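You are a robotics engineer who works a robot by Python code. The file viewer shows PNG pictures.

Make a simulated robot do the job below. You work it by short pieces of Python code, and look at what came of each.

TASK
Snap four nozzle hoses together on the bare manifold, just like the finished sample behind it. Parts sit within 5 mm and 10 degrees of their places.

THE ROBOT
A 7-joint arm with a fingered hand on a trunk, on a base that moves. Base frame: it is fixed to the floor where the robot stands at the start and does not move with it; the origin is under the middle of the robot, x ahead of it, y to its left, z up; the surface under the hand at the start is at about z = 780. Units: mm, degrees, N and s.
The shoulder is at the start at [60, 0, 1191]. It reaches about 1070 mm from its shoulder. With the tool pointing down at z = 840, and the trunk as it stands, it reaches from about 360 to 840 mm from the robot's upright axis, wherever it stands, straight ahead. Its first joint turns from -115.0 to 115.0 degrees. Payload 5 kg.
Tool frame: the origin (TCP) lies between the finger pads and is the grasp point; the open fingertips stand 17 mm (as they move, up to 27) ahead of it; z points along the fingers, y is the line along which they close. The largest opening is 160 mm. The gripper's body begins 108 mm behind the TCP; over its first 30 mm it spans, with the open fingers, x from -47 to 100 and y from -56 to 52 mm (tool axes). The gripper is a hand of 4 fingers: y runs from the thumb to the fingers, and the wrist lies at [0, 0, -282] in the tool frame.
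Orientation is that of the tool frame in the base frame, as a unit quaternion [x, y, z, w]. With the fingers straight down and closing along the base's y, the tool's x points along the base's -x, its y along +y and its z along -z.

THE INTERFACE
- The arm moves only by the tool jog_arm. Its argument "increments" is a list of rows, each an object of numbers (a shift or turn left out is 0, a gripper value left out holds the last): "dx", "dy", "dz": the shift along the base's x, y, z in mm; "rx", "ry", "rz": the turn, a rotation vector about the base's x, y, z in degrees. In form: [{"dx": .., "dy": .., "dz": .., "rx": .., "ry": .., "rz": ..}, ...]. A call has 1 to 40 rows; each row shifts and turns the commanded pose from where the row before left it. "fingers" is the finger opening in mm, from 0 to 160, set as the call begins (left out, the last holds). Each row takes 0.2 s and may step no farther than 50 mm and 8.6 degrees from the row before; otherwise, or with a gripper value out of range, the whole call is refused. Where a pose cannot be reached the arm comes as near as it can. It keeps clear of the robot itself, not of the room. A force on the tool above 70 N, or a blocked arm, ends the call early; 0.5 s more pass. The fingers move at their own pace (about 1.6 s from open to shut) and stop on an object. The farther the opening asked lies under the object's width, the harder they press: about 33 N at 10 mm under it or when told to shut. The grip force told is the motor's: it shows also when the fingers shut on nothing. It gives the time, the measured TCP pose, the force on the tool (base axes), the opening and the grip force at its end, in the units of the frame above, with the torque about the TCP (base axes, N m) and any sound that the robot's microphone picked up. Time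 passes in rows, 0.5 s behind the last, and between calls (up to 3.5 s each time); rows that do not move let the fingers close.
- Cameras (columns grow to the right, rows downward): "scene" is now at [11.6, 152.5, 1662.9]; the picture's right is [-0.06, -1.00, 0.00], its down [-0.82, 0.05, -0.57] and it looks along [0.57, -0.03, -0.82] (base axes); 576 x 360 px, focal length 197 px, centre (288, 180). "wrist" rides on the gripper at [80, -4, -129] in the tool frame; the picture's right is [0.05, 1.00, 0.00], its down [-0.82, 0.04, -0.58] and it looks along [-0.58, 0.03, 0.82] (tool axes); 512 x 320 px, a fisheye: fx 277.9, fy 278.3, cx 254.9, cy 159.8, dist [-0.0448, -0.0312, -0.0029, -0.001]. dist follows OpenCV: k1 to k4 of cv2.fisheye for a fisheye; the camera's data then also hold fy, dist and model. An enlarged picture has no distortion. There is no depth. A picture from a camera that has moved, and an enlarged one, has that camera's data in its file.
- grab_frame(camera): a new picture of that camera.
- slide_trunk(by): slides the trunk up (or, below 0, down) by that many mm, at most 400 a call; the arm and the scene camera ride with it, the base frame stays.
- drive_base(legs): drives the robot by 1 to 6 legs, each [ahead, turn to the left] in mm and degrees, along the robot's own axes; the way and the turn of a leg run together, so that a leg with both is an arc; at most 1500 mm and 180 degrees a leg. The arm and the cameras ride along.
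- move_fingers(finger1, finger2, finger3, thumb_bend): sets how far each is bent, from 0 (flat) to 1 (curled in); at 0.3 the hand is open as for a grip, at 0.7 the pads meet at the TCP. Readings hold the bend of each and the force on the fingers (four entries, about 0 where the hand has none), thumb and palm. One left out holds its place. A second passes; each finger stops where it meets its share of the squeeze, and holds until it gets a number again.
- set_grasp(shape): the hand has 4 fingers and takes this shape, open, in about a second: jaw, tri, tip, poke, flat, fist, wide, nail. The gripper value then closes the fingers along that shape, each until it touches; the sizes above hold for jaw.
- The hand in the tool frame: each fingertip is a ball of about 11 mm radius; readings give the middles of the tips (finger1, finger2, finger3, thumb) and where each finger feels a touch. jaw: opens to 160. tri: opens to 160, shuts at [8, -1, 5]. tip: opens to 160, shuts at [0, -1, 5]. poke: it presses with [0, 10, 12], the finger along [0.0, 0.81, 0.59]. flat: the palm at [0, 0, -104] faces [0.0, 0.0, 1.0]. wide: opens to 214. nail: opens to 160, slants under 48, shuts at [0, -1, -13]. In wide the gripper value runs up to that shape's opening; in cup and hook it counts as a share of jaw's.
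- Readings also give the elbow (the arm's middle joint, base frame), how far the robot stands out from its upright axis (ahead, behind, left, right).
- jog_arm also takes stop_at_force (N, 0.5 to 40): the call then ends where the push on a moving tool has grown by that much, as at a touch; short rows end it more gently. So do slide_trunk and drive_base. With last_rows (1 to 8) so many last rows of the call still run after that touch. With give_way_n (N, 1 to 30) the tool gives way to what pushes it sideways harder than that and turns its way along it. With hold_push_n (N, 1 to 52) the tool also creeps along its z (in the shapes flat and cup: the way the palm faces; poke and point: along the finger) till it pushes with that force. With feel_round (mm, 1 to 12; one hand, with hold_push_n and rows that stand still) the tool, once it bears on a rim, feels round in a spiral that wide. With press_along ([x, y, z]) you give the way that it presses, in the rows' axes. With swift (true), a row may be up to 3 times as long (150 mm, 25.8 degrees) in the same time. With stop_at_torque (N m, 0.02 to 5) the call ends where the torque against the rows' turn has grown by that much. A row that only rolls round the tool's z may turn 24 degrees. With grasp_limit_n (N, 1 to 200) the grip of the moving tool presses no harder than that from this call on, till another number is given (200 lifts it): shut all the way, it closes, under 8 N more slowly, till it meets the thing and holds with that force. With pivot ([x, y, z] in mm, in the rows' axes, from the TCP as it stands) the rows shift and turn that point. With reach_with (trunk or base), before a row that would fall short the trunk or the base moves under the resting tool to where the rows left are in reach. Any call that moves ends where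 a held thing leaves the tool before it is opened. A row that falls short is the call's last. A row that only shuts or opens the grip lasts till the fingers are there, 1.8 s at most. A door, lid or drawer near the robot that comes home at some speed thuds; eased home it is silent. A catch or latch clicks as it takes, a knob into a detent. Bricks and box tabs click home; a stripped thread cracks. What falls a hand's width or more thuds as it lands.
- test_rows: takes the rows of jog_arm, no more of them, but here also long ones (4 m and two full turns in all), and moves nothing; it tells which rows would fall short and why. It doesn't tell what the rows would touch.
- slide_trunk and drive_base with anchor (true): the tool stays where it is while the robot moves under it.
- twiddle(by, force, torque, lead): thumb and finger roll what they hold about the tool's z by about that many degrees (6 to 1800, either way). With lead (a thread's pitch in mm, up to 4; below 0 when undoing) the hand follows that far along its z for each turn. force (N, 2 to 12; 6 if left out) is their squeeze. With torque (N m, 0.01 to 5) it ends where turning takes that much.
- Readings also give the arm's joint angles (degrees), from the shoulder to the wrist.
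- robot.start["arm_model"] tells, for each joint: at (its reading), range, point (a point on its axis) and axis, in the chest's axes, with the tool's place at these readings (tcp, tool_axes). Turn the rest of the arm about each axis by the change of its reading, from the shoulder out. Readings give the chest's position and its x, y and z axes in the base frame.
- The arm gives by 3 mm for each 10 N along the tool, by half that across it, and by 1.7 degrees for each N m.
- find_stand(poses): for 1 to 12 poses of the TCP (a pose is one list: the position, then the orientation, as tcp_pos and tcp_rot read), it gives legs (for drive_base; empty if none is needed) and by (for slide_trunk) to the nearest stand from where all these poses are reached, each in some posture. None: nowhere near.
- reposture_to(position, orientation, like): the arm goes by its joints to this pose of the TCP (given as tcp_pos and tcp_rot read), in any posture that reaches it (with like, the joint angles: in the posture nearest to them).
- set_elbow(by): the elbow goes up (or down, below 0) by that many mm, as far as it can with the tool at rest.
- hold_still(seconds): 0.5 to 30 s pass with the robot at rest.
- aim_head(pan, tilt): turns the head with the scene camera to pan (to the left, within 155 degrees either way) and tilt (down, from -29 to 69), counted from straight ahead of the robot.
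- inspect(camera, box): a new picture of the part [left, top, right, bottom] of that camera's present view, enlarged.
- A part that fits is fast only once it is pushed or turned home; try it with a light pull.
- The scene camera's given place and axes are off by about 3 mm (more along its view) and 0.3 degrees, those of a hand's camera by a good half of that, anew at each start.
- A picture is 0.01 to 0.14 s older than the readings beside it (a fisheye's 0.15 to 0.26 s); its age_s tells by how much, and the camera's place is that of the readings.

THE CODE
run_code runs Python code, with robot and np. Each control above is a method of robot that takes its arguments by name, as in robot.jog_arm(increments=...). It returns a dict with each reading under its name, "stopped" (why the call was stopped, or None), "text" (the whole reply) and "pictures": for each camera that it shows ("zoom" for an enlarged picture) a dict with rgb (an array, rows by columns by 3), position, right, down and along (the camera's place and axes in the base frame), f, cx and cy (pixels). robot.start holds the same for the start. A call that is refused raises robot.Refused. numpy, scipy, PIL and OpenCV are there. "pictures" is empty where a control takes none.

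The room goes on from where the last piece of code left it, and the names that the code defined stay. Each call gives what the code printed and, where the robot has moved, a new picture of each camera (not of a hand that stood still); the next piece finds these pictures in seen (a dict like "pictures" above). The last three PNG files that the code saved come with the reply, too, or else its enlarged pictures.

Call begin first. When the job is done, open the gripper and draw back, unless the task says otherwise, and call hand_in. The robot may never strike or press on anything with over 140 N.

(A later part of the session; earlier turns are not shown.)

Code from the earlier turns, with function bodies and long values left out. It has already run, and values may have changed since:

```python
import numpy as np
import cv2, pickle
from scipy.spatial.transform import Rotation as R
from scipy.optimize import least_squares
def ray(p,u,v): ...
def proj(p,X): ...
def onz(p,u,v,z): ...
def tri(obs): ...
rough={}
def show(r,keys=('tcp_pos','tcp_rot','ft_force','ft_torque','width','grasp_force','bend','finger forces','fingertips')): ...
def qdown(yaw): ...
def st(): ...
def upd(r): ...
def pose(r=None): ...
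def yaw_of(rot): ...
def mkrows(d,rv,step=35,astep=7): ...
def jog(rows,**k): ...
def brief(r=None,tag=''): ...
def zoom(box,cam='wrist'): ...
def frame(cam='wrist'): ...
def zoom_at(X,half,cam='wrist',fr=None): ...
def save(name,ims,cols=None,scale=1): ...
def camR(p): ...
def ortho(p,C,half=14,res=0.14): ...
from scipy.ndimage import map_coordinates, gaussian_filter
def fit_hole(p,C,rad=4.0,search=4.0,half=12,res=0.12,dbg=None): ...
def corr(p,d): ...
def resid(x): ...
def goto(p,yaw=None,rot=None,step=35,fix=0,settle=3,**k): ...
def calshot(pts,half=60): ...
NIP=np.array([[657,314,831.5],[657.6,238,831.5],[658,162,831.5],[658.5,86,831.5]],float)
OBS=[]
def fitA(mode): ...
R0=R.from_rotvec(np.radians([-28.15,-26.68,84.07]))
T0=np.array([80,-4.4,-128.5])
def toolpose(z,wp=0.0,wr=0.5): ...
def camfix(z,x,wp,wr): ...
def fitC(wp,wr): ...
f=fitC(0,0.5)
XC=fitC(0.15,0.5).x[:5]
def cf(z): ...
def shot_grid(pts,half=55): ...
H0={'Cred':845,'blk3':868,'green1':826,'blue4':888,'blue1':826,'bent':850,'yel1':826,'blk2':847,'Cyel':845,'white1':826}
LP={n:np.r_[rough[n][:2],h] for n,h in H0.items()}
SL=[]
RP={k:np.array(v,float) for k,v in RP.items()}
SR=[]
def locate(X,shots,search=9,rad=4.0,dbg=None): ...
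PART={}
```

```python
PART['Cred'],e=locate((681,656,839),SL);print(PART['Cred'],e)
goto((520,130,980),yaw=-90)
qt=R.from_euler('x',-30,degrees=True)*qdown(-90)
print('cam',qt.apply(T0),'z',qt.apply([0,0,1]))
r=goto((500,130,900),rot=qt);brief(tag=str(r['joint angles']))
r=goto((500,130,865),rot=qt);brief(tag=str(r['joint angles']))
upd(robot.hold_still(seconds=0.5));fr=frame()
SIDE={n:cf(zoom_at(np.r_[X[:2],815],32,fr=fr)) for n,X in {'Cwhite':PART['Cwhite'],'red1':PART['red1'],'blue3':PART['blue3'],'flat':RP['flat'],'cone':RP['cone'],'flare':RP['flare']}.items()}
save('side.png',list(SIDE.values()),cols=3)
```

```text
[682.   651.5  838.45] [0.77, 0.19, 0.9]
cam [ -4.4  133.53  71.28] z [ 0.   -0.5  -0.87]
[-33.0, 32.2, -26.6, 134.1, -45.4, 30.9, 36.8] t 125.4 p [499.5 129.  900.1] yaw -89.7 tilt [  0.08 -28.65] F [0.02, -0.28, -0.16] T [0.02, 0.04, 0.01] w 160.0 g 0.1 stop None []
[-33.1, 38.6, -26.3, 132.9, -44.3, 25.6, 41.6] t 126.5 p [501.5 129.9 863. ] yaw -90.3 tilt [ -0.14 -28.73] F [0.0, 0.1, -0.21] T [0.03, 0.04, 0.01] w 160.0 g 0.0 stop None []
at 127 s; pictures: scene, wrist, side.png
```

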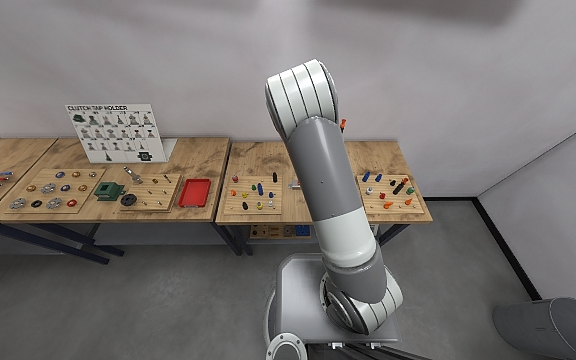

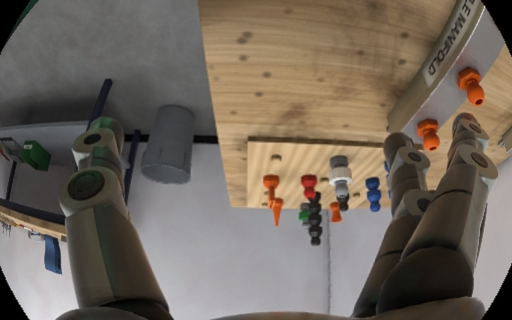

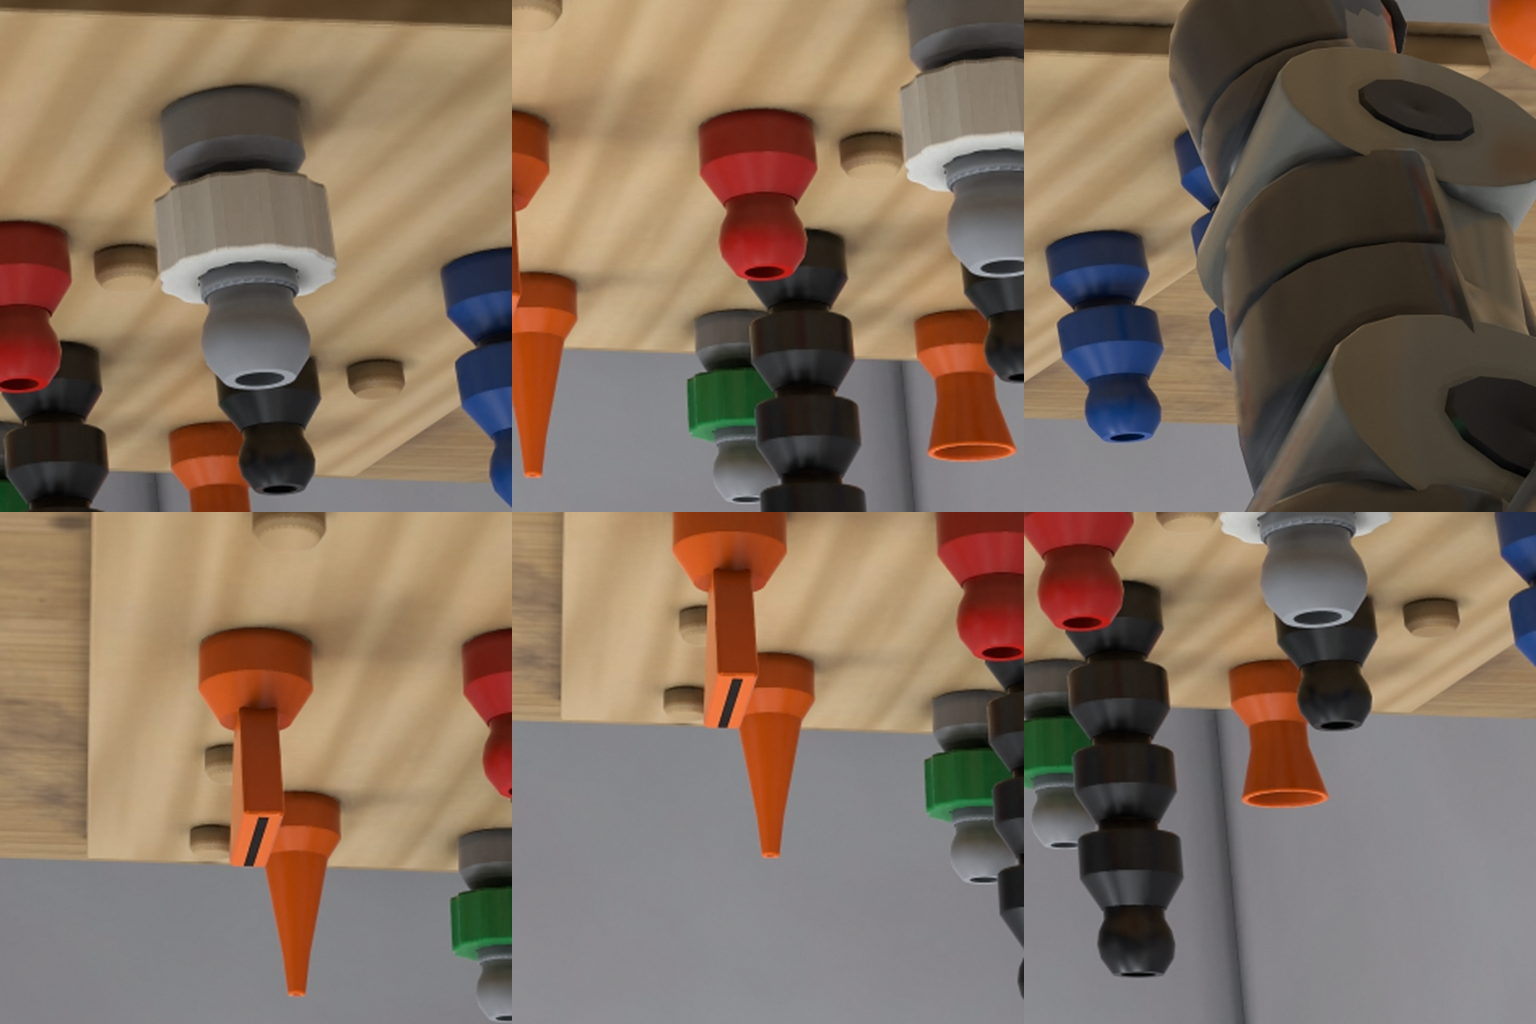

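```python
def sideview(p,X,z0,z1,half=22,res=0.125,grid=True):
    d=np.array(X[:2])-p['position'][:2];d/=np.linalg.norm(d);rt=np.array([d[1],-d[0]])
    a=np.arange(-half,half,res);zz=np.arange(z1,z0,-res)
    G=np.stack(np.broadcast_arrays(X[0]+a[None]*rt[0],X[1]+a[None]*rt[1],zz[:,None]),-1)
    uv=proj(p,G.reshape(-1,3)).reshape(len(zz),len(a),2).astype(np.float32)
    im=cv2.remap(p['rgb'],uv[...,0],uv[...,1],cv2.INTER_CUBIC)
    if grid:
        o=im.copy()
        for z in range(int(np.ceil(z0/5)*5),int(z1),5):
            v=int((z1-z)/res);cv2.line(o,(0,v),(im.shape[1],v),(255,255,255),1);cv2.putText(im,str(z),(0,v-2),0,0.4,(255,255,0),1)
        for x in range(-int(half//5*5),int(half),5):
            u=int((x+half)/res);cv2.line(o,(u,0),(u,im.shape[0]),(255,255,255) if x else (0,255,255),1)
        im=cv2.addWeighted(im,0.75,o,0.25,0)
    return im
def best_z(shot,X):
    c=[(min(*proj(z,X),*(512-proj(z,X))),i) for i,z in enumerate(shot['z'])];m,i=max(c);return shot['z'][i] if m>0 else None
ims=[sideview(SIDE['Cwhite'],PART['Cwhite'],780,850),sideview(SIDE['red1'],PART['red1'],780,850),sideview(SIDE['flat'],np.r_[532,-109,0],780,850),sideview(SIDE['flare'],np.r_[670,-241,0],780,850)]
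save('prof.png',ims)
print(tri([(SIDE['cone'],258,344),(SR[4]['z'][5],(1095-819)/0.8,(489-410)/0.8)]))
print(tri([(SIDE['flare'],261,285),(SR[4]['z'][6],229/0.8,(1027-819)/0.8)]))
print(tri([(SIDE['flat'],258,329),(SR[4]['z'][7],(597-410)/0.8,(905-819)/0.8)]))
print(tri([(SIDE['Cwhite'],260,379),(SR[4]['z'][3],167/0.8,(619-410)/0.8)]))
print(tri([(SIDE['red1'],253,272),(SR[4]['z'][4],(600-410)/0.8,(631-410)/0.8)]))
```

```text
(array([ 554.97, -224.5 ,  837.57]), [0.71, 0.71])
(array([ 676.85, -244.46,  822.36]), [0.21, 0.21])
(array([ 533.34, -111.48,  829.53]), [1.17, 1.17])
(array([612.3 , -39.12, 836.35]), [0.59, 0.59])
(array([ 587.76, -105.68,  818.22]), [1.02, 1.02])
at 127 s; pictures: prof.png
```

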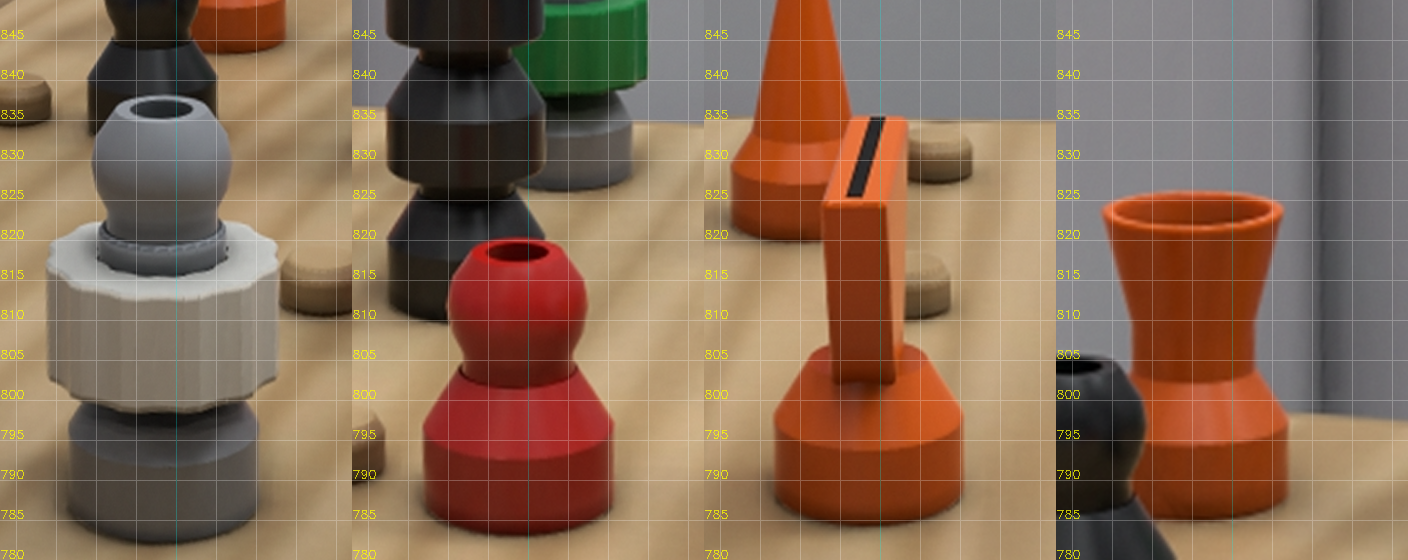

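```python
goto((500,130,950),rot=qt)
goto((600,250,1100),yaw=-60)
r=goto((620,450,1200),yaw=0,fingers=44);brief(tag=str(r['joint angles']));print(r['fingertips'])
robot.aim_head(pan=5,tilt=35)
upd(robot.hold_still(seconds=0.5))
p,q=pose();hs=zoom_at(p+[0,20,60],55,cam='scene')
def planeview(pic,p,q,xt,res=0.4):
    ys=np.arange(150,-110,-res);zs=np.arange(-190,30,res)
    G=np.stack(np.broadcast_arrays(xt,ys[None],zs[:,None]),-1).reshape(-1,3).astype(float)
    uv=proj(pic,p+q.apply(G)).reshape(len(zs),len(ys),2).astype(np.float32)
    im=cv2.remap(pic['rgb'],uv[...,0],uv[...,1],cv2.INTER_CUBIC);o=im.copy()
    for y in range(-100,150,20):
        u=int((150-y)/res);cv2.line(o,(u,0),(u,len(zs)),(0,255,255),1);cv2.putText(im,str(y),(u,12),0,0.4,(255,255,0),1)
    for z in range(-180,30,20):
        v=int((z+190)/res);cv2.line(o,(0,v),(len(ys),v),(0,255,255),1);cv2.putText(im,str(z),(0,v),0,0.4,(255,255,0),1)
    return cv2.addWeighted(im,0.75,o,0.25,0)
save('hand.png',[planeview(hs,p,q,12),planeview(hs,p,q,42)])
```

```text
[-22.4, 17.8, 3.7, 87.5, -27.4, 89.2, -89.6] t 133.3 p [ 621.5  450.9 1199.3] yaw 0.0 tilt [-0.23 -0.11] F [-0.04, 0.42, 0.21] T [0.01, 0.01, 0.02] w 44.4 g 0.0 stop None []
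[[29.7, 121.9, -12.5], [0.2, 31.1, 5.5], [-30.7, 123.6, -14.0], [0.4, -34.5, 4.3]]
at 135 s; pictures: scene, wrist, hand.png
```

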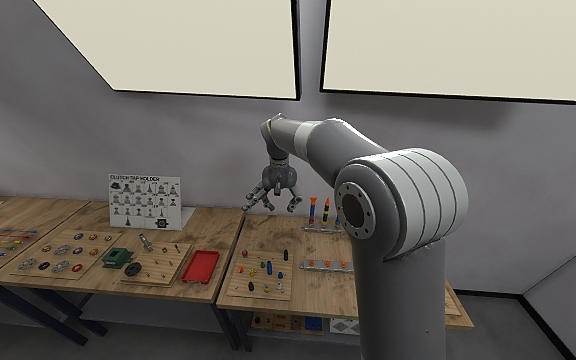

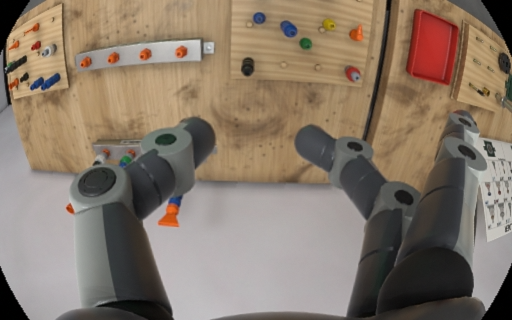

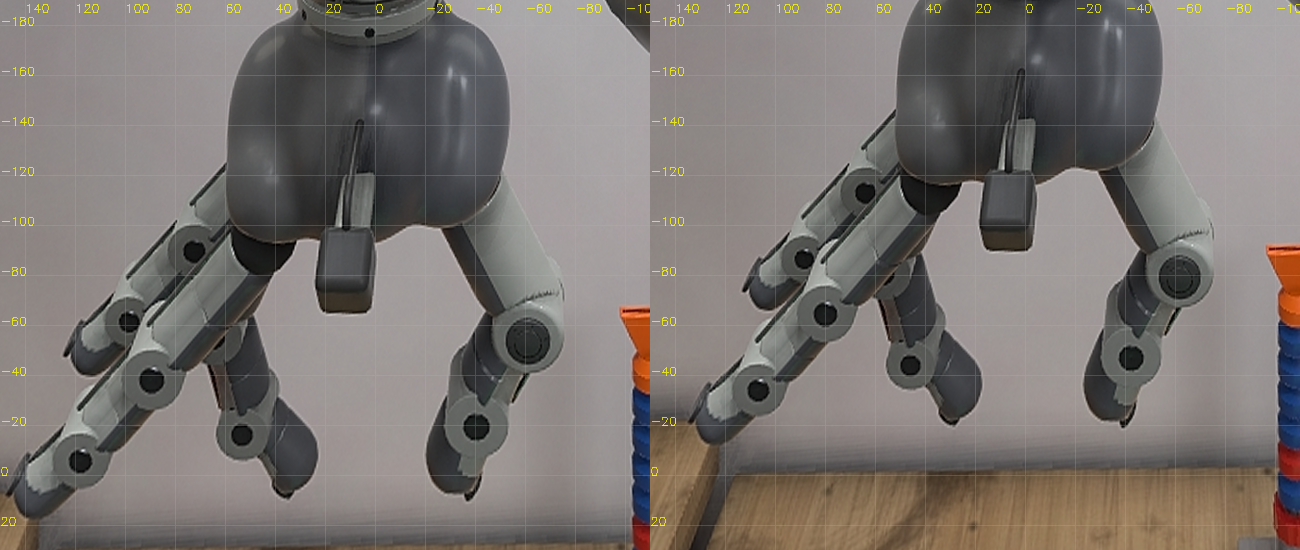

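```python
robot.aim_head(pan=0,tilt=55)
BZ=789.0  # board top in the hand camera's heights
PART['cone']=np.array([555.,-224.5,840]);PART['flare']=np.array([675.,-244,825]);PART['flat']=np.array([533.,-111,832])
print(tri([(SL[0]['z'][6],388,356),(SL[2]['z'][4],260,131)]))
print(tri([(SL[0]['z'][6],411,258),(SL[2]['z'][4],150,123)]))
PART['bent']=tri([(SL[0]['z'][6],388,356),(SL[2]['z'][4],260,131)])[0]
for n,X in PART.items():
    if n[-1] in '1234': X[2]=800.7+20*int(n[-1])
    if n[0]=='C': X[2]=838.5
def seg(a,b,r0,r1,n=8):
    t=np.linspace(0,1,n)[:,None];return np.c_[np.array(a)*(1-t)+np.array(b)*t,r0*(1-t)+r1*t]
def handpts(w=44):
    e=(w-44)/2
    L=[seg((0,33+e,5.5),(0,53+e*.8,-16),11.5,12),seg((0,53+e*.8,-16),(0,64+e*.5,-54),12,13),seg((0,64+e*.5,-54),(0,35,-105),13,13),
       seg((0,-34-e,4),(0,-41-e*.8,-19),11.5,13),seg((0,-41-e*.8,-19),(0,-61-e*.5,-53),13,16),seg((0,-61-e*.5,-53),(0,-35,-110),16,16)]
    for x in(-30,30): L+=[seg((x,124,-12),(x,107,-34),12,12),seg((x,107,-34),(x,80,-65),12,13),seg((x,80,-65),(x,38,-112),13,13)]
    L+=[seg((60,-4,-125),(90,-4,-125),18,18)]
    return np.vstack(L)
def obst(n,X):
    top=X[2];r=14.8 if n[0]=='C' else 12
    o=[(X[0],X[1],r,top if n[0]!='C' else top-18),(X[0],X[1],9,top)]
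    if n[-1] in '1234': o=[(X[0],X[1],12,top-18),(X[0],X[1],9,top)]
    if n=='flat': o+=[(X[0],X[1]+s,5,top) for s in(-14,14)]
    if n=='bent': o+=[(X[0]-s,X[1],6,top) for s in(12,24)]
    return o
def clearance(tcp,yaw,obs,w=44):
    H=handpts(w);P=np.array(tcp)+qdown(yaw).apply(H[:,:3]);best=(1e9,None)
    for n,(x,y,r,top) in obs:
        d=np.hypot(np.maximum(np.hypot(P[:,0]-x,P[:,1]-y)-r,0),np.maximum(P[:,2]-top,0))-H[:,3]
        if d.min()<best[0]: best=(d.min(),n)
    return best
ORDER=[('Cwhite',3),('Cgreen',2),('Cyel',1),('Cred',0),('blk1',3),('blue3',2),('blk3',1),('blue1',0),('white1',3),('green1',2),('yel1',1),('red1',0),('blk4',3),('blue2',2),('blk2',1),('blue4',0),('flare',3),('bent',2),('cone',1),('flat',0)]
def griph(n): return 23 if n[0]=='C' else 17
DONE=[]
def obs_for(n,gone):
    o=[(m,c) for m,X in PART.items() if m!=n and m not in gone for c in obst(m,X)]
    o+=[('manifold',(658,y,24,815)) for y in range(70,335,10)]
    return o
gone=[];yaws=list(range(30,-271,-15));print('       ',' '.join('%4d'%y for y in yaws))
for n,h in ORDER:
    o=obs_for(n,gone);X=PART[n]
    print('%-7s'%n,' '.join('%4d'%clearance([X[0],X[1],BZ+griph(n)+5],y,o,48 if n[0]=='C' else 42)[0] for y in yaws));gone.append(n)
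```

```text
(array([602.38, 649.63, 820.36]), [0.72, 0.72])
(array([576.91, 649.26, 815.66]), [0.68, 0.68])
          30   15    0  -15  -30  -45  -60  -75  -90 -105 -120 -135 -150 -165 -180 -195 -210 -225 -240 -255 -270
Cwhite    31   17    2    2    2    2    3    0   -4   -1   -6    1   -6  -11    7   -9   -7    4   -5    2   -3
Cgreen    -4   -6  -13   -5   -2   11    1   -9   -9   -4   -5    2    6   -7  -16   -6    8   13    4   -2   -3
Cyel      -1   -5   -8    0    7    5   -7   -9   -9  -11   -5    5   -5  -10   -4    4   15   25   11   -2   -8
Cred      46   55   52   46   43   33   24   18   15   18   26   35   45   34    9    0    5    0    9    1    6
blk1      -3    0   -4    0    0   12    1  -12  -16  -13    0   12    1   -9   -9    0    5   -5  -12   -9  -13
blue3     -4   -2   -4    2   14   26   36   46   52   44   36   24   11   -1   -7    0    8   -9    3   -9   20
blk3     -12   -7    3   32   39   37   42   36   30   28   18   16   24   -2   -4   -4   -4    6   31    2    4
blue1      6  -11  -11  -13   -9    2    3   -4   -8   -3    5   -4   -1   -4  -14  -16  -11    1    3   -8  -11
white1    -4   -9   -9   -4  -13   -4   -9  -13    3   22   11   19   10   23   35   20    5   -4   -2   10   25
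green1     0   -3    0   -6  -16  -16   -6    5   16   10    3    1    5   14    6   -4  -13  -13   -4    5  -12
yel1       2   -6   -7  -10   -4    7    2   -4   -1    9   15   -3  -13   -4   -6  -13    1    9    0   -9   -4
red1      -5   -8    2   17   18    7   -1  -10  -10  -10    3  -12   -6   -7  -13   -4  -12    7   -6  -12  -12
blk4     -11   12   32   10  -10    0  -10    2   19   18    8   11    8   16   33   21    6   -4   -5    5   19
blue2     21   24   19   28   54   76   87   79   76   79   86   59   29   -2   -6   -7   -1   30   24    7   20
blk2      23   36   32   17   -1    6   -2    9   14   -9  -12   -2  -12    5   28   34   28   28   34   43   42
blue4      2   -9   -1   -9   17   49   78  102  103   96   64   37   25   33   26   42   71   86   99  110  115
flare     43   59   81   80   83   73   59   47   40   39   45   56   70   84   96   93   74   51   24   -4  -12
bent     233  229  229  235  245  258  273  281  259  228  198  175  162  163  161  165  181  207  232  225  225
cone     -11   -2  -12    0   28   53   76   86   83   71   59   47   37   32   34   43   55   67   79   89   83
flat     135  103   75   58   60   57   62   84  115  146  143  143  150  153  141  132  128  129  135  145  159
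at 136 s; pictures: scene, wrist
```

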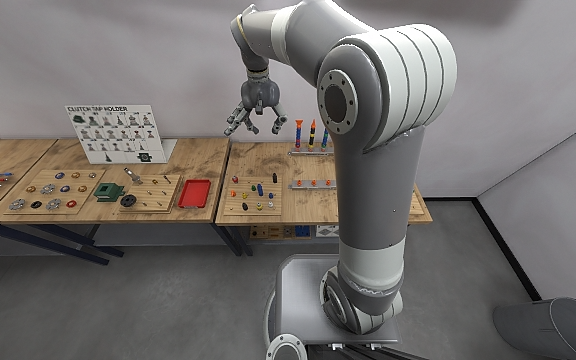

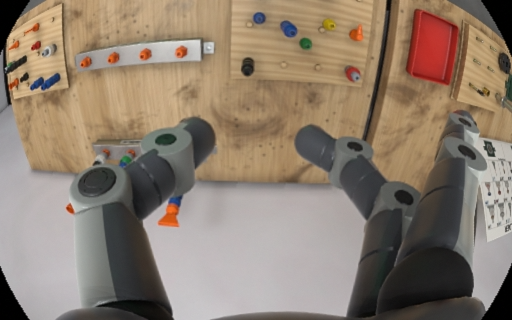

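```python
def look(X,half=43):
    upd(robot.hold_still(seconds=0.5))
    z=zoom_at(X,half);c=cf(z);c['tp']=toolpose(z,0.15,0.5);return c
def meas_hole(X,search=4,dbg=None,rad=4.0):
    c=look(X);Y,r_,q=fit_hole(c,np.array(X,float),search=search,dbg=dbg,rad=rad)
    return Y,Y-c['tp'][0],r_,q,c
goto((620,150,1000),yaw=10,fingers=48)
X=PART['Cwhite']
goto((X[0],X[1],930),yaw=27)
r=goto((X[0],X[1],872),yaw=27);brief(tag=str(r['joint angles']))
dbg=[]
for d in [(0,0,0),(1,0,0),(0,1,0),(0,0,0),(-1,0,0),(0,-1,0),(0,0,10),(0,0,-10)]:
    jog([dict(dx=d[0],dy=d[1],dz=d[2]),{},{}])
    Y,rel,r_,q,c=meas_hole(X,dbg=dbg);print(d,'tcp',st()['tcp_pos'],'hole',Y,'rel',rel,'r %.3f q %.2f'%(r_,q))
save('h.png',[c])
```

```text
[26.8, 41.7, -1.6, 103.5, -8.8, 40.2, -156.5] t 142.6 p [611.4 -39.8 871.6] yaw 27.2 tilt [ 0.08 -0.33] F [-0.3, -0.2, -0.67] T [-0.02, 0.01, 0.02] w 47.8 g 0.2 stop None []
(0, 0, 0) tcp [611.6, -39.9, 871.4] hole [610.45 -41.08 838.5 ] rel [ -0.99  -1.21 -33.  ] r 3.887 q 0.94
(1, 0, 0) tcp [612.8, -39.2, 871.7] hole [610.56 -40.47 838.5 ] rel [ -2.08  -1.18 -33.06] r 3.890 q 0.93
(0, 1, 0) tcp [613.6, -38.0, 872.2] hole [611.55 -39.94 838.5 ] rel [ -1.73  -1.98 -33.61] r 3.914 q 0.93
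(0, 0, 0) tcp [613.6, -38.0, 872.1] hole [611.54 -39.9  838.5 ] rel [ -1.75  -1.94 -33.53] r 3.912 q 0.93
(-1, 0, 0) tcp [612.0, -39.0, 871.9] hole [611.2  -40.66 838.5 ] rel [ -0.76  -1.92 -33.4 ] r 3.905 q 0.93
(0, -1, 0) tcp [612.3, -40.1, 871.3] hole [610.95 -41.   838.5 ] rel [ -1.1   -0.92 -32.78] r 3.895 q 0.93
(0, 0, 10) tcp [611.2, -39.1, 881.6] hole [610.16 -40.12 838.5 ] rel [ -1.07  -0.96 -43.02] r 3.882 q 0.94
(0, 0, -10) tcp [611.7, -39.8, 871.3] hole [610.6  -40.34 838.5 ] rel [ -0.87  -0.72 -32.85] r 3.899 q 0.94
at 152 s; pictures: scene, wrist, h.png
```

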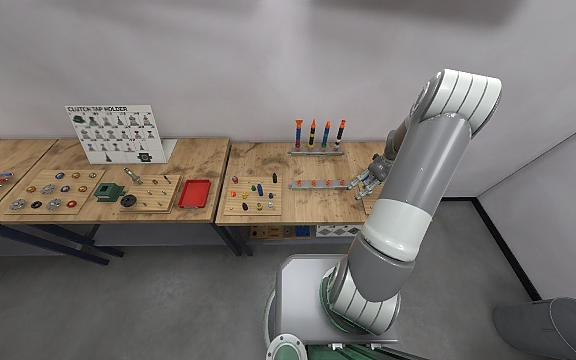

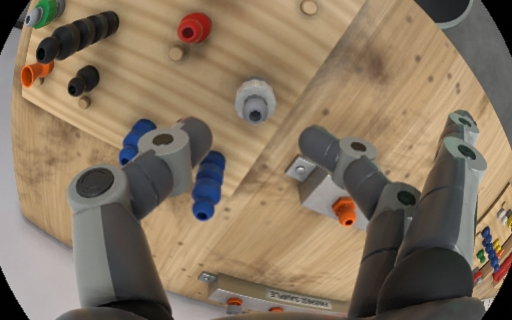

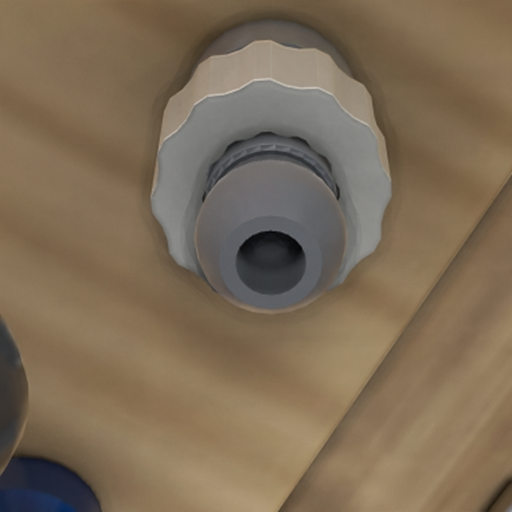

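```python
def rel_tool(rel,c): return c['tp'][1].inv().apply(rel)
PINCH=np.array([0,-1.0,0])
def mv(d,step=12,settle=2,**k):
    return jog(mkrows(np.array(d,float),np.zeros(3),step)+[{}]*settle,**k)
def center_on(X,n=2,tol=0.35,dbg=None):
    for i in range(n):
        Y,rel,r_,q,c=meas_hole(X,dbg=dbg)
        e=rel-c['tp'][1].apply(PINCH);print('  hole',Y,'err',e,'r %.3f q %.2f'%(r_,q))
        if q<0.6: raise RuntimeError('no hole')
        if np.hypot(*e[:2])<tol: break
        mv([e[0],e[1],0])
    return Y,c
Y,c=center_on(X)
mv([0,0,845-pose()[0][2]],stop_at_force=4);brief()
Y,c=center_on(X)
mv([0,0,817-pose()[0][2]],step=6,stop_at_force=4);brief()
Y,rel,r_,q,c=meas_hole(X);print(Y,rel_tool(rel,c),r_,q)
g0=look([X[0],X[1],818],70)
save('g.png',[c,g0])
```

```text
hole [610.57 -40.42 838.5 ] err [ -1.35   0.1  -32.96] r 3.902 q 0.94
  hole [610.44 -39.71 838.5 ] err [ -0.4    0.17 -32.88] r 3.904 q 0.94
 t 156.2 p [611.  -39.4 845.2] yaw 27.2 tilt [ 0.05 -0.22] F [0.36, -0.36, -0.12] T [-0.01, -0.03, 0.0] w 47.8 g 0.0 stop None []
  hole [611.06 -40.46 838.5 ] err [-0.06 -0.04 -6.67] r 3.911 q 0.93
 t 158.4 p [611.4 -37.9 817.5] yaw 27.2 tilt [ 0.08 -0.33] F [0.01, -0.36, -0.08] T [0.02, -0.02, -0.02] w 47.8 g 0.0 stop None []
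[611.4  -38.99 838.5 ] [  0.27  -1.1  -20.99] 3.932628536398787 0.91036755
at 159 s; pictures: scene, wrist, g.png
```

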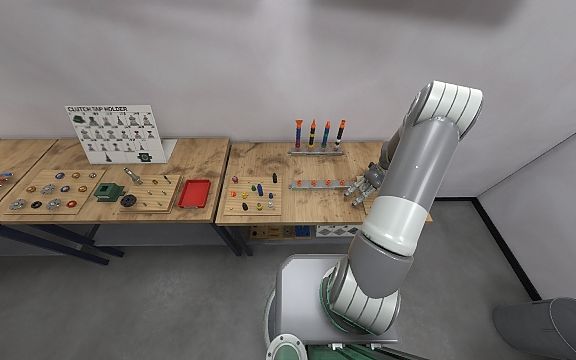

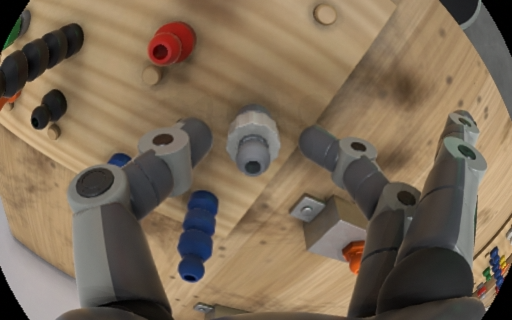

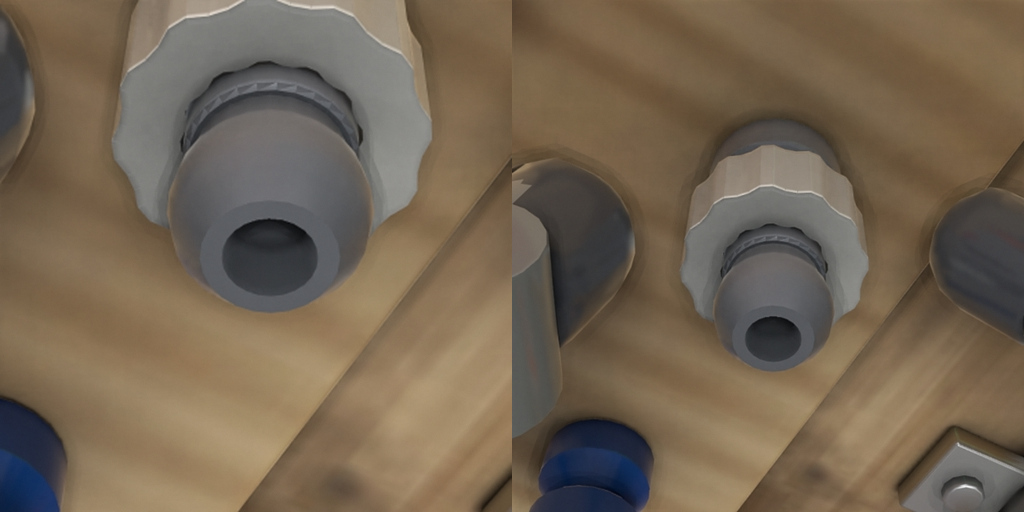

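```python
def fb(r=None):
    r=r or st();print('   ff',r['finger forces'],'tips',r['fingertips'][1],r['fingertips'][3],[(k,r[k]) for k in r if 'touch' in k])
r=jog([{}]*10,fingers=0,grasp_limit_n=6);brief();fb()
r=jog([{}]*6);brief();fb()
g1=look([X[0],X[1],818],70)
r=jog([{}]*8,fingers=0,grasp_limit_n=200);brief();fb()
g2=look([X[0],X[1],818],70)
print(st()['text'])
save('g.png',[g0,g1,g2])
```

```text
t 162.6 p [611.4 -37.9 817.4] yaw 27.2 tilt [ 0.08 -0.33] F [-0.03, 0.08, 0.05] T [0.01, 0.01, 0.01] w 26.0 g 6.2 stop None []
   ff [0.1, 5.1, 0.0, 0.1, 5.2, 0.0] tips [-0.4, 21.9, 5.8] [0.0, -25.1, 4.3] [('touch', [None, [0.9, 14.0, 5.7], None, [-1.9, -14.0, 3.7]])]
 t 163.9 p [611.4 -37.9 817.4] yaw 27.2 tilt [ 0.08 -0.33] F [-0.15, 0.11, -0.18] T [-0.01, -0.01, -0.01] w 26.0 g 6.2 stop None []
   ff [0.1, 5.1, 0.0, 0.0, 5.2, 0.0] tips [-0.4, 21.9, 5.8] [0.0, -25.1, 4.3] [('touch', [None, [1.1, 14.0, 5.6], None, [-0.7, -15.3, 4.5]])]
 t 166.1 p [611.4 -37.9 817.4] yaw 27.2 tilt [ 0.08 -0.33] F [0.01, -0.27, -0.13] T [-0.01, -0.02, -0.01] w 24.7 g 33.3 stop None []
   ff [0.0, 29.8, 0.0, 0.1, 29.7, 0.0] tips [-0.3, 20.9, 5.7] [0.4, -22.5, 3.2] [('touch', [None, [1.6, 14.6, 5.6], None, [-0.7, -14.0, 2.7]])]
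clock: 166.6
tcp_pos: [611.4, -37.9, 817.4]
tcp_rot: [-0.235, 0.972, -0.003, 0.0]
ft_force: [-0.7, 0.4, -0.3]
mean force: [-0.03, 0.21, 0.36]
ft_torque: [-0.04, -0.03, -0.02]
width: 24.7
grasp_force: 32.9
shape: tip
bend: [0.18, 0.65, 0.27, 0.64]
finger forces: [0.1, 29.8, 0.0, 0.0, 29.8, 0.0]
fingertips: [[29.9, 105.0, -0.6], [-0.3, 20.9, 5.7], [-30.6, 94.5, 3.9], [0.4, -22.5, 3.2]]
touch: [-, [1.6, 15.7, 6.7], -, [-0.8, -13.3, 2.9]]
joint angles: [26.9, 48.0, -1.5, 102.4, -6.8, 34.1, -155.1]
elbow: [410.1, 73.1, 1420.2]
trunk travel left (down, up): [-800.0, 190.0]
robot x, y, heading: [70.5, 214.2, 0.6]
stands out: [604.0, 302.0, 345.0, 345.0]
chest position: [69.7, 214.9, 1191.9]
chest axes: [[1.0, 0.0061, -0.0001], [-0.0061, 1.0, 0.0001], [0.0001, -0.0001, 1.0]]
head pan, tilt: [-0.1, 54.9]
at 167 s; pictures: scene, wrist, g.png
```

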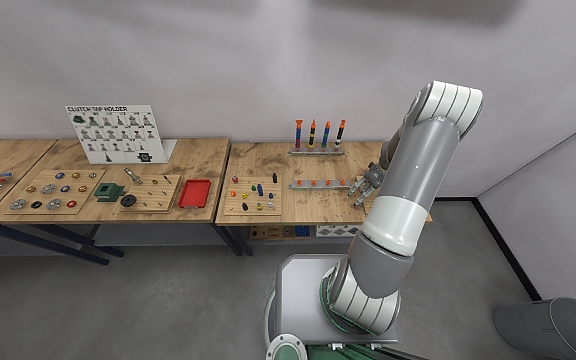

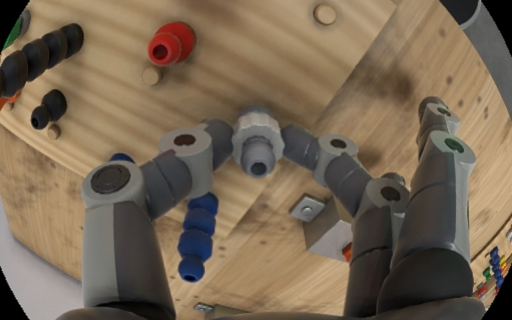

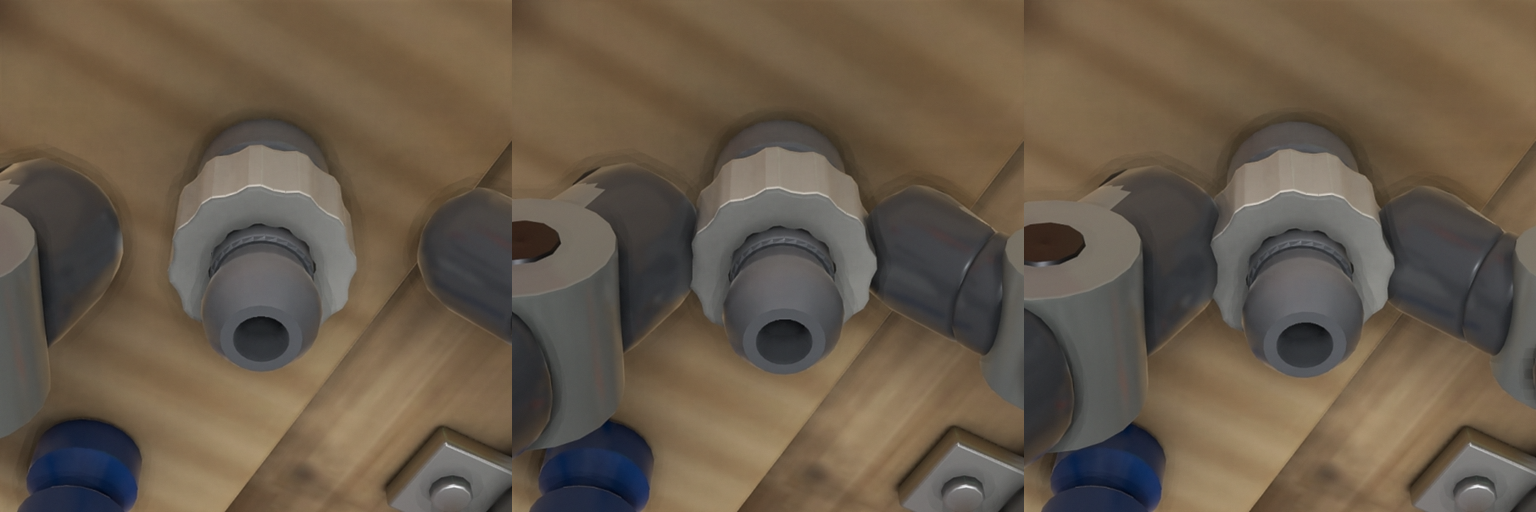

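```python
r=mv([0,0,12],step=3);brief();print(r['fingertips'],r['bend'])
r=mv([0,0,100],step=20);brief();print(r['fingertips'],r['bend'])
p,q=pose();g3=look(p+[0,0,0],60)
r=upd(robot.hold_still(seconds=3));print(r['fingertips'],r['bend'])
save('g.png',[g3])
```

```text
t 167.9 p [611.2 -38.4 830.3] yaw 27.2 tilt [ 0.08 -0.33] F [0.17, 0.15, -0.2] T [-0.01, -0.02, 0.0] w 24.7 g 33.1 stop None []
[[29.9, 105.0, -0.6], [-0.3, 20.9, 5.7], [-30.6, 94.5, 3.9], [0.4, -22.5, 3.2]] [0.18, 0.65, 0.27, 0.64]
 t 169.5 p [611.3 -39.2 928.8] yaw 27.2 tilt [ 0.05 -0.22] F [-0.39, -0.6, 0.3] T [0.01, 0.01, -0.02] w 24.7 g 33.2 stop None []
[[29.9, 105.0, -0.6], [-0.3, 20.9, 5.7], [-30.6, 94.5, 3.9], [0.4, -22.5, 3.2]] [0.18, 0.65, 0.27, 0.64]
[[29.9, 105.0, -0.6], [-0.3, 20.9, 5.7], [-30.6, 94.5, 3.9], [0.4, -22.5, 3.2]] [0.18, 0.65, 0.27, 0.64]
at 173 s; pictures: scene, wrist, g.png
```

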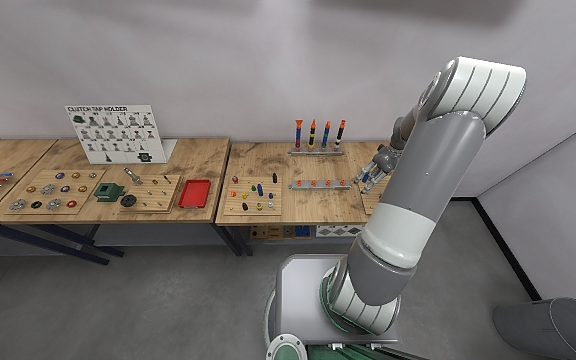

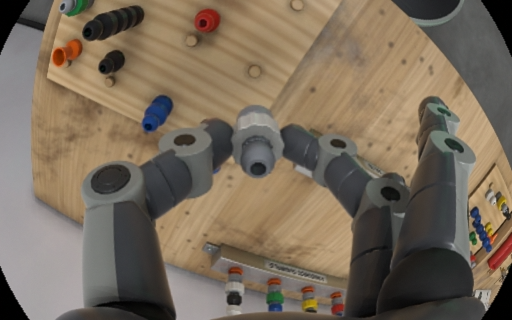

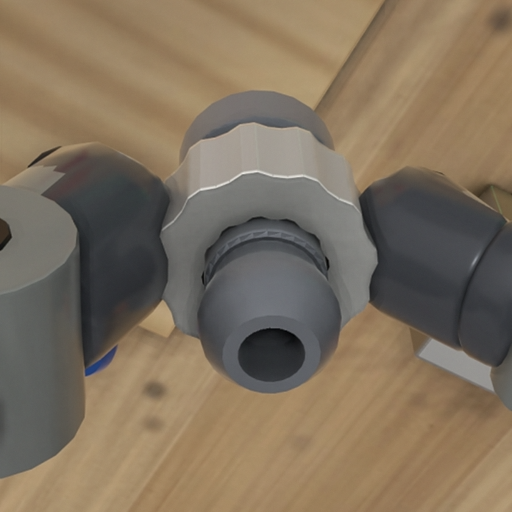

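```python
GEO=dict(Rs=11.9,hs=9.5,Rb=8.6,db=6.0,rh=3.93,H1=31.5,HC=49.5)
def kind(n): return 'C' if n[0]=='C' else (int(n[-1]) if n[-1] in '1234' else n)
NOZH=dict(flat=43.,flare=36.,cone=51.,bent=32.)
def height(k,G=GEO):
    if k=='C': return G['HC']
    if k=='N': return 16.
    if isinstance(k,int): return G['H1']+20*(k-1)
    return NOZH[k]
def model(k,G=GEO):
    """circles (h,r,weight), spheres(h,R), profile; h from the base"""
    H=height(k,G);Rs,hs=G['Rs'],G['hs'];C=[];Sp=[];pr=[]
    if k=='C':
        C+=[(0,Rs,1),(hs,Rs,.4)];pr=[(0,Rs),(hs,Rs),(14.5,8),(15.5,14.8),(30.5,14.8),(30.6,8),(34,8),(35,7)]
    elif isinstance(k,int):
        for i in range(k):
            C+=[(20*i,Rs,1),(20*i+hs,Rs,.7)];pr+=[(20*i,Rs),(20*i+hs,Rs),(20*i+16.5,7.3),(20*i+19.9,6.8)]
    elif k=='N': pr=[(0,6.5)]
    else:
        C+=[(0,Rs,1),(hs,Rs,.7)];pr=[(0,Rs),(hs,Rs),(16.5,7.5)]
        if k=='cone': pr+=[(H,1.9)];C+=[(H,1.9,.7)]
        if k=='flare': pr+=[(22,7.5),(H,11)];C+=[(H,11,.7)]
        if k=='bent': pr+=[(H,7.5)]
        if k=='flat': pr+=[(17,4),(H,4)]
    if k in('C','N') or isinstance(k,int):
        hb=H-G['db'];C+=[(H,G['rh'],1.3)];Sp=[(hb,G['Rb'])]
        pr+=[(hb+t,np.sqrt(G['Rb']**2-t*t)) for t in np.linspace(-4.8,G['db'],8)]
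    return C,Sp,np.array(pr),H
def axframe(t):
    a=np.array([np.tan(np.radians(t[0])),np.tan(np.radians(t[1])),1]);a/=np.linalg.norm(a)
    e1=np.cross([0,1,0],a);e1/=np.linalg.norm(e1);return e1,np.cross(a,e1),a
def edgepts(k,x,cam,G=GEO,ANG=np.radians(np.arange(0,360,6.))):
    C,Sp,pr,H=model(k,G);e1,e2,a=axframe(x[3:5]);B=x[:3]-a*H;P=[];T=[];W=[];I=[]
    rad=np.cos(ANG)[:,None]*e1+np.sin(ANG)[:,None]*e2;tan=np.cross(a,rad)
    for i,(h,r,w) in enumerate(C): P.append(B+a*h+r*rad);T.append(tan);W.append(np.full(len(ANG),w));I.append(np.full(len(ANG),i))
    for h,Rb in Sp:
        c=B+a*h;v=cam-c;D=np.linalg.norm(v);v/=D;u1=np.cross(a,v);u1/=np.linalg.norm(u1);u2=np.cross(v,u1)
        rd=np.cos(ANG)[:,None]*u1+np.sin(ANG)[:,None]*u2;Q=c+v*Rb*Rb/D+Rb*np.sqrt(1-(Rb/D)**2)*rd
        hh=(Q-c)@a;P.append(Q);T.append(np.cross(v,rd));W.append(((hh>-4.0)&(hh<G['db']-0.3))*1.0);I.append(np.full(len(ANG),99))
    return np.vstack(P),np.vstack(T),np.concatenate(W),np.concatenate(I),(B,a,pr,H)
def visible(P,cam,geo,occ=None):
    B,a,pr,H=geo;d=cam-P;d/=np.linalg.norm(d,axis=1)[:,None]
    s=np.r_[np.arange(1.2,40,0.8),np.arange(40,110,2.)];Q=P[:,None]+d[:,None]*s[None,:,None]-B
    h=Q@a;r=np.linalg.norm(Q-h[...,None]*a,axis=2);rp=np.interp(h,pr[:,0],pr[:,1],left=-9,right=-9)
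    margin=np.clip((s-6)*0.1,-0.15,0.5)
    ok=~((r<rp+margin[None])&(h<H-0.05)).any(1)
    if occ is not None:
        V=occ[None,:,:3]-P[:,None];t=np.maximum((V*d[:,None]).sum(2),0);dd=np.linalg.norm(V-t[...,None]*d[:,None],axis=2)
        ok&=~(dd<occ[None,:,3]+0.3).any(1)
    return ok
def finger_occ(c,r=None):
    r=r or st();p,q=c['tp'];f=np.array(r['fingertips'][1]);t=np.array(r['fingertips'][3])
    L=np.vstack([seg(f+[0,1.5,0],f+[0,24,-18],11.3,12),seg(t+[0,-1.5,0],t+[0,-12,-22],11.5,14.5),seg(t+[8,-12,-22],t+[-8,-12,-22],12,12,3)])
    return np.c_[p+q.apply(L[:,:3]),L[:,3]]
def find_edges(c,k,x,sr,G=GEO,occ=None,hide=None):
    cam=c['position'];P,T,W,I,geo=edgepts(k,x,cam,G);ok=visible(P,cam,geo,occ)&(W>0)
    if hide is not None: ok&=hide(P,I)
    uv=proj(c,P);t=proj(c,P+0.05*T)-uv;t/=np.linalg.norm(t,axis=1)[:,None];nrm=np.c_[-t[:,1],t[:,0]]
    h,w=c['rgb'].shape[:2];ok&=(uv.min(1)>6)&(uv[:,0]<w-6)&(uv[:,1]<h-6)
    if 'L' not in c: c['L']=gaussian_filter(np.sqrt(c['rgb'].astype(np.float32)+4),(0.9,0.9,0))
    ppm=c['f']/((x[:3]-cam)@c['along']);s=np.arange(-sr*ppm-1,sr*ppm+1.01,0.25);idx=np.where(ok)[0]
    prof=0
    for o in(-2,0,2):
        U=uv[idx,None]+nrm[idx,None]*s[None,:,None]+o*t[idx,None]
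        prof=prof+np.stack([map_coordinates(c['L'][...,j],[U[...,1],U[...,0]],order=1,mode='nearest') for j in range(3)],-1)/3
    g=np.linalg.norm(np.gradient(prof,0.25,axis=1),axis=2);g=gaussian_filter(g,(0,2))
    gw=np.minimum(g,0.5+0.1*g)*np.exp(-0.5*(s/(sr*ppm*0.9))**2);kk=gw.argmax(1)
    for _ in range(8):
        ar=np.arange(len(kk));up=np.minimum(kk+1,len(s)-1);dn=np.maximum(kk-1,0)
        kk=np.where(g[ar,up]>g[ar,kk],up,np.where(g[ar,dn]>g[ar,kk],dn,kk))
    gm=g[np.arange(len(kk)),kk];good=(gm>0.06)&(kk>1)&(kk<len(s)-2)
    idx=idx[good];E=uv[idx]+nrm[idx]*s[kk[good]][:,None]
    return idx,E,nrm[idx],W[idx]*np.minimum(gm[good]/0.25,1)/ppm,I[idx]
def fit_part(cs,k,x0,sig=(5,5,1.5,5,5),occs=None,srs=(2.0,1.2,0.7,0.4,0.35),G=GEO,hide=None,prior=None):
    if isinstance(cs,dict): cs=[cs];occs=[occs]
    occs=occs or [None]*len(cs);x0=np.array(x0,float);x=x0.copy();pr=x0 if prior is None else np.array(prior,float)
    for sr in srs:
        Es=[find_edges(c,k,x,sr,G,o,hide) for c,o in zip(cs,occs)]
        def res(y):
            o=[]
            for c,(idx,E,nr,w,I) in zip(cs,Es):
                P=edgepts(k,y,c['position'],G)[0][idx]
                if len(idx)>1: o.append(((proj(c,P)-E)*nr).sum(1)*w/0.12)
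            e=np.concatenate(o);sc=max(1,sr*2);e=np.sign(e)*sc*np.sqrt(np.log1p((e/sc)**2))
            return np.r_[e*0.5,(y-pr)/np.array(sig)]
        f=least_squares(res,x,diff_step=None,x_scale=1.0,max_nfev=25);x=f.x
    e=f.fun[:-5]*2;info=dict(n=len(e),inl=float((abs(e)<1).mean()),sd=np.sqrt(np.diag(np.linalg.inv(f.jac.T@f.jac))),Es=Es)
    return x,info
def overlay(c,k,x,occ=None,G=GEO,im=None,col=(0,255,255)):
    im=c['rgb'].copy() if im is None else im;P,T,W,I,geo=edgepts(k,x,c['position'],G);ok=visible(P,c['position'],geo,occ)&(W>0)
    for u,v in proj(c,P)[ok]: cv2.circle(im,(int(u*16),int(v*16)),14,col,-1,cv2.LINE_AA,4)
    return im
ims=[]
for nm,c in (('g0',g0),('g2',g2),('g3',g3)):
    p,q=c['tp'];x0=np.r_[p+q.apply([0,-1 if nm=='g0' else 1.5,-21.5]),0,0]
    occ=None if nm=='g0' else finger_occ(c)
    x,inf=fit_part(c,'C',x0,occs=occ);print(nm,x,q.inv().apply(x[:3]-p),inf['n'],inf['inl'],inf['sd']);ims.append(overlay(c,'C',x,occ))
save('g.png',ims)
ims=[]
for n in('red1','blue2','blue3','Cgreen','blk4'):
    cs=[z for z in(best_z(s,PART[n]-[0,0,15]) for s in SR) if z is not None]
    for c in cs:
        Y,_,q_=fit_hole(c,PART[n],search=2)
        x,inf=fit_part(c,kind(n),np.r_[Y,0,0]);print(n,x,inf['n'],round(inf['inl'],2),inf['sd'])
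    ims.append(overlay(c,kind(n),x))
save('g2.png',ims[:3])
```

```text
g0 [611.45 -39.02 838.35  -0.83  -0.27] [  0.24  -1.15 -20.84] 116 0.9051724137931034 [0.29 0.16 0.45 0.21 0.17]
g2 [610.15 -36.57 839.49  -1.41   1.78] [  0.27   1.62 -22.09] 119 0.8571428571428571 [0.3  0.18 0.46 0.2  0.17]
g3 [610.01 -37.81 951.17  -1.44   1.77] [  0.39   1.59 -22.25] 115 0.8695652173913043 [0.3  0.18 0.46 0.2  0.17]
red1 [ 587.49 -105.31  820.21    0.14   -0.48] 178 0.72 [0.16 0.07 0.79 0.19 0.2 ]
red1 [ 586.81 -106.76  818.59    0.31    0.4 ] 165 0.87 [0.1  0.33 0.84 0.17 0.21]
red1 [ 586.81 -105.59  820.3    -0.19    0.12] 175 0.78 [0.25 0.05 0.85 0.19 0.18]
blue2 [ 692.82 -109.83  838.38    0.02    0.25] 219 0.9 [0.22 0.31 0.72 0.12 0.14]
blue2 [ 692.51 -108.75  839.45   -0.2     0.08] 231 0.87 [0.3  0.19 0.71 0.14 0.12]
blue2 [ 693.3  -108.37  839.8    -0.32    0.17] 232 0.88 [0.5  0.04 0.69 0.19 0.09]
blue3 [691.63 -39.42 858.24   0.13   0.06] 278 0.93 [0.2  0.11 0.6  0.09 0.07]
blue3 [691.45 -37.72 858.59  -0.08   0.17] 296 0.84 [0.27 0.36 0.62 0.1  0.12]
blue3 [692.2  -37.72 859.17  -0.16   0.16] 294 0.82 [0.48 0.2  0.61 0.15 0.08]
Cgreen [ 615.38 -250.55  836.64    0.08   -0.15] 118 0.82 [0.1  0.46 0.89 0.18 0.19]
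Cgreen [ 614.78 -251.06  837.7     0.21    0.32] 130 0.74 [0.04 0.48 0.9  0.16 0.19]
Cgreen [ 615.01 -250.32  838.37    2.     -2.75] 119 0.78 [0.05 0.87 0.87 0.15 0.3 ]
Cgreen [ 614.47 -250.76  839.6    -0.15    0.37] 121 0.74 [0.1  0.28 0.88 0.51 0.23]
Cgreen [ 615.92 -251.76  836.87    0.1     0.2 ] 126 0.82 [0.37 0.48 0.87 0.17 0.19]
blk4 [ 614.13 -180.31  879.48   -0.03   -0.24] 332 0.91 [0.07 0.14 0.52 0.05 0.07]
blk4 [ 613.57 -180.7   879.46    0.29    0.16] 334 0.9 [0.03 0.16 0.54 0.05 0.07]
blk4 [ 613.84 -182.21  878.18    0.17   -0.02] 348 0.83 [0.03 0.47 0.55 0.05 0.15]
blk4 [ 612.9  -180.56  882.68   -0.26    0.16] 173 0.7 [0.08 0.04 0.65 0.19 0.19]
blk4 [ 614.16 -180.41  880.03   -0.03    0.17] 325 0.9 [0.28 0.18 0.56 0.1  0.07]
at 173 s; pictures: g.png, g2.png
```

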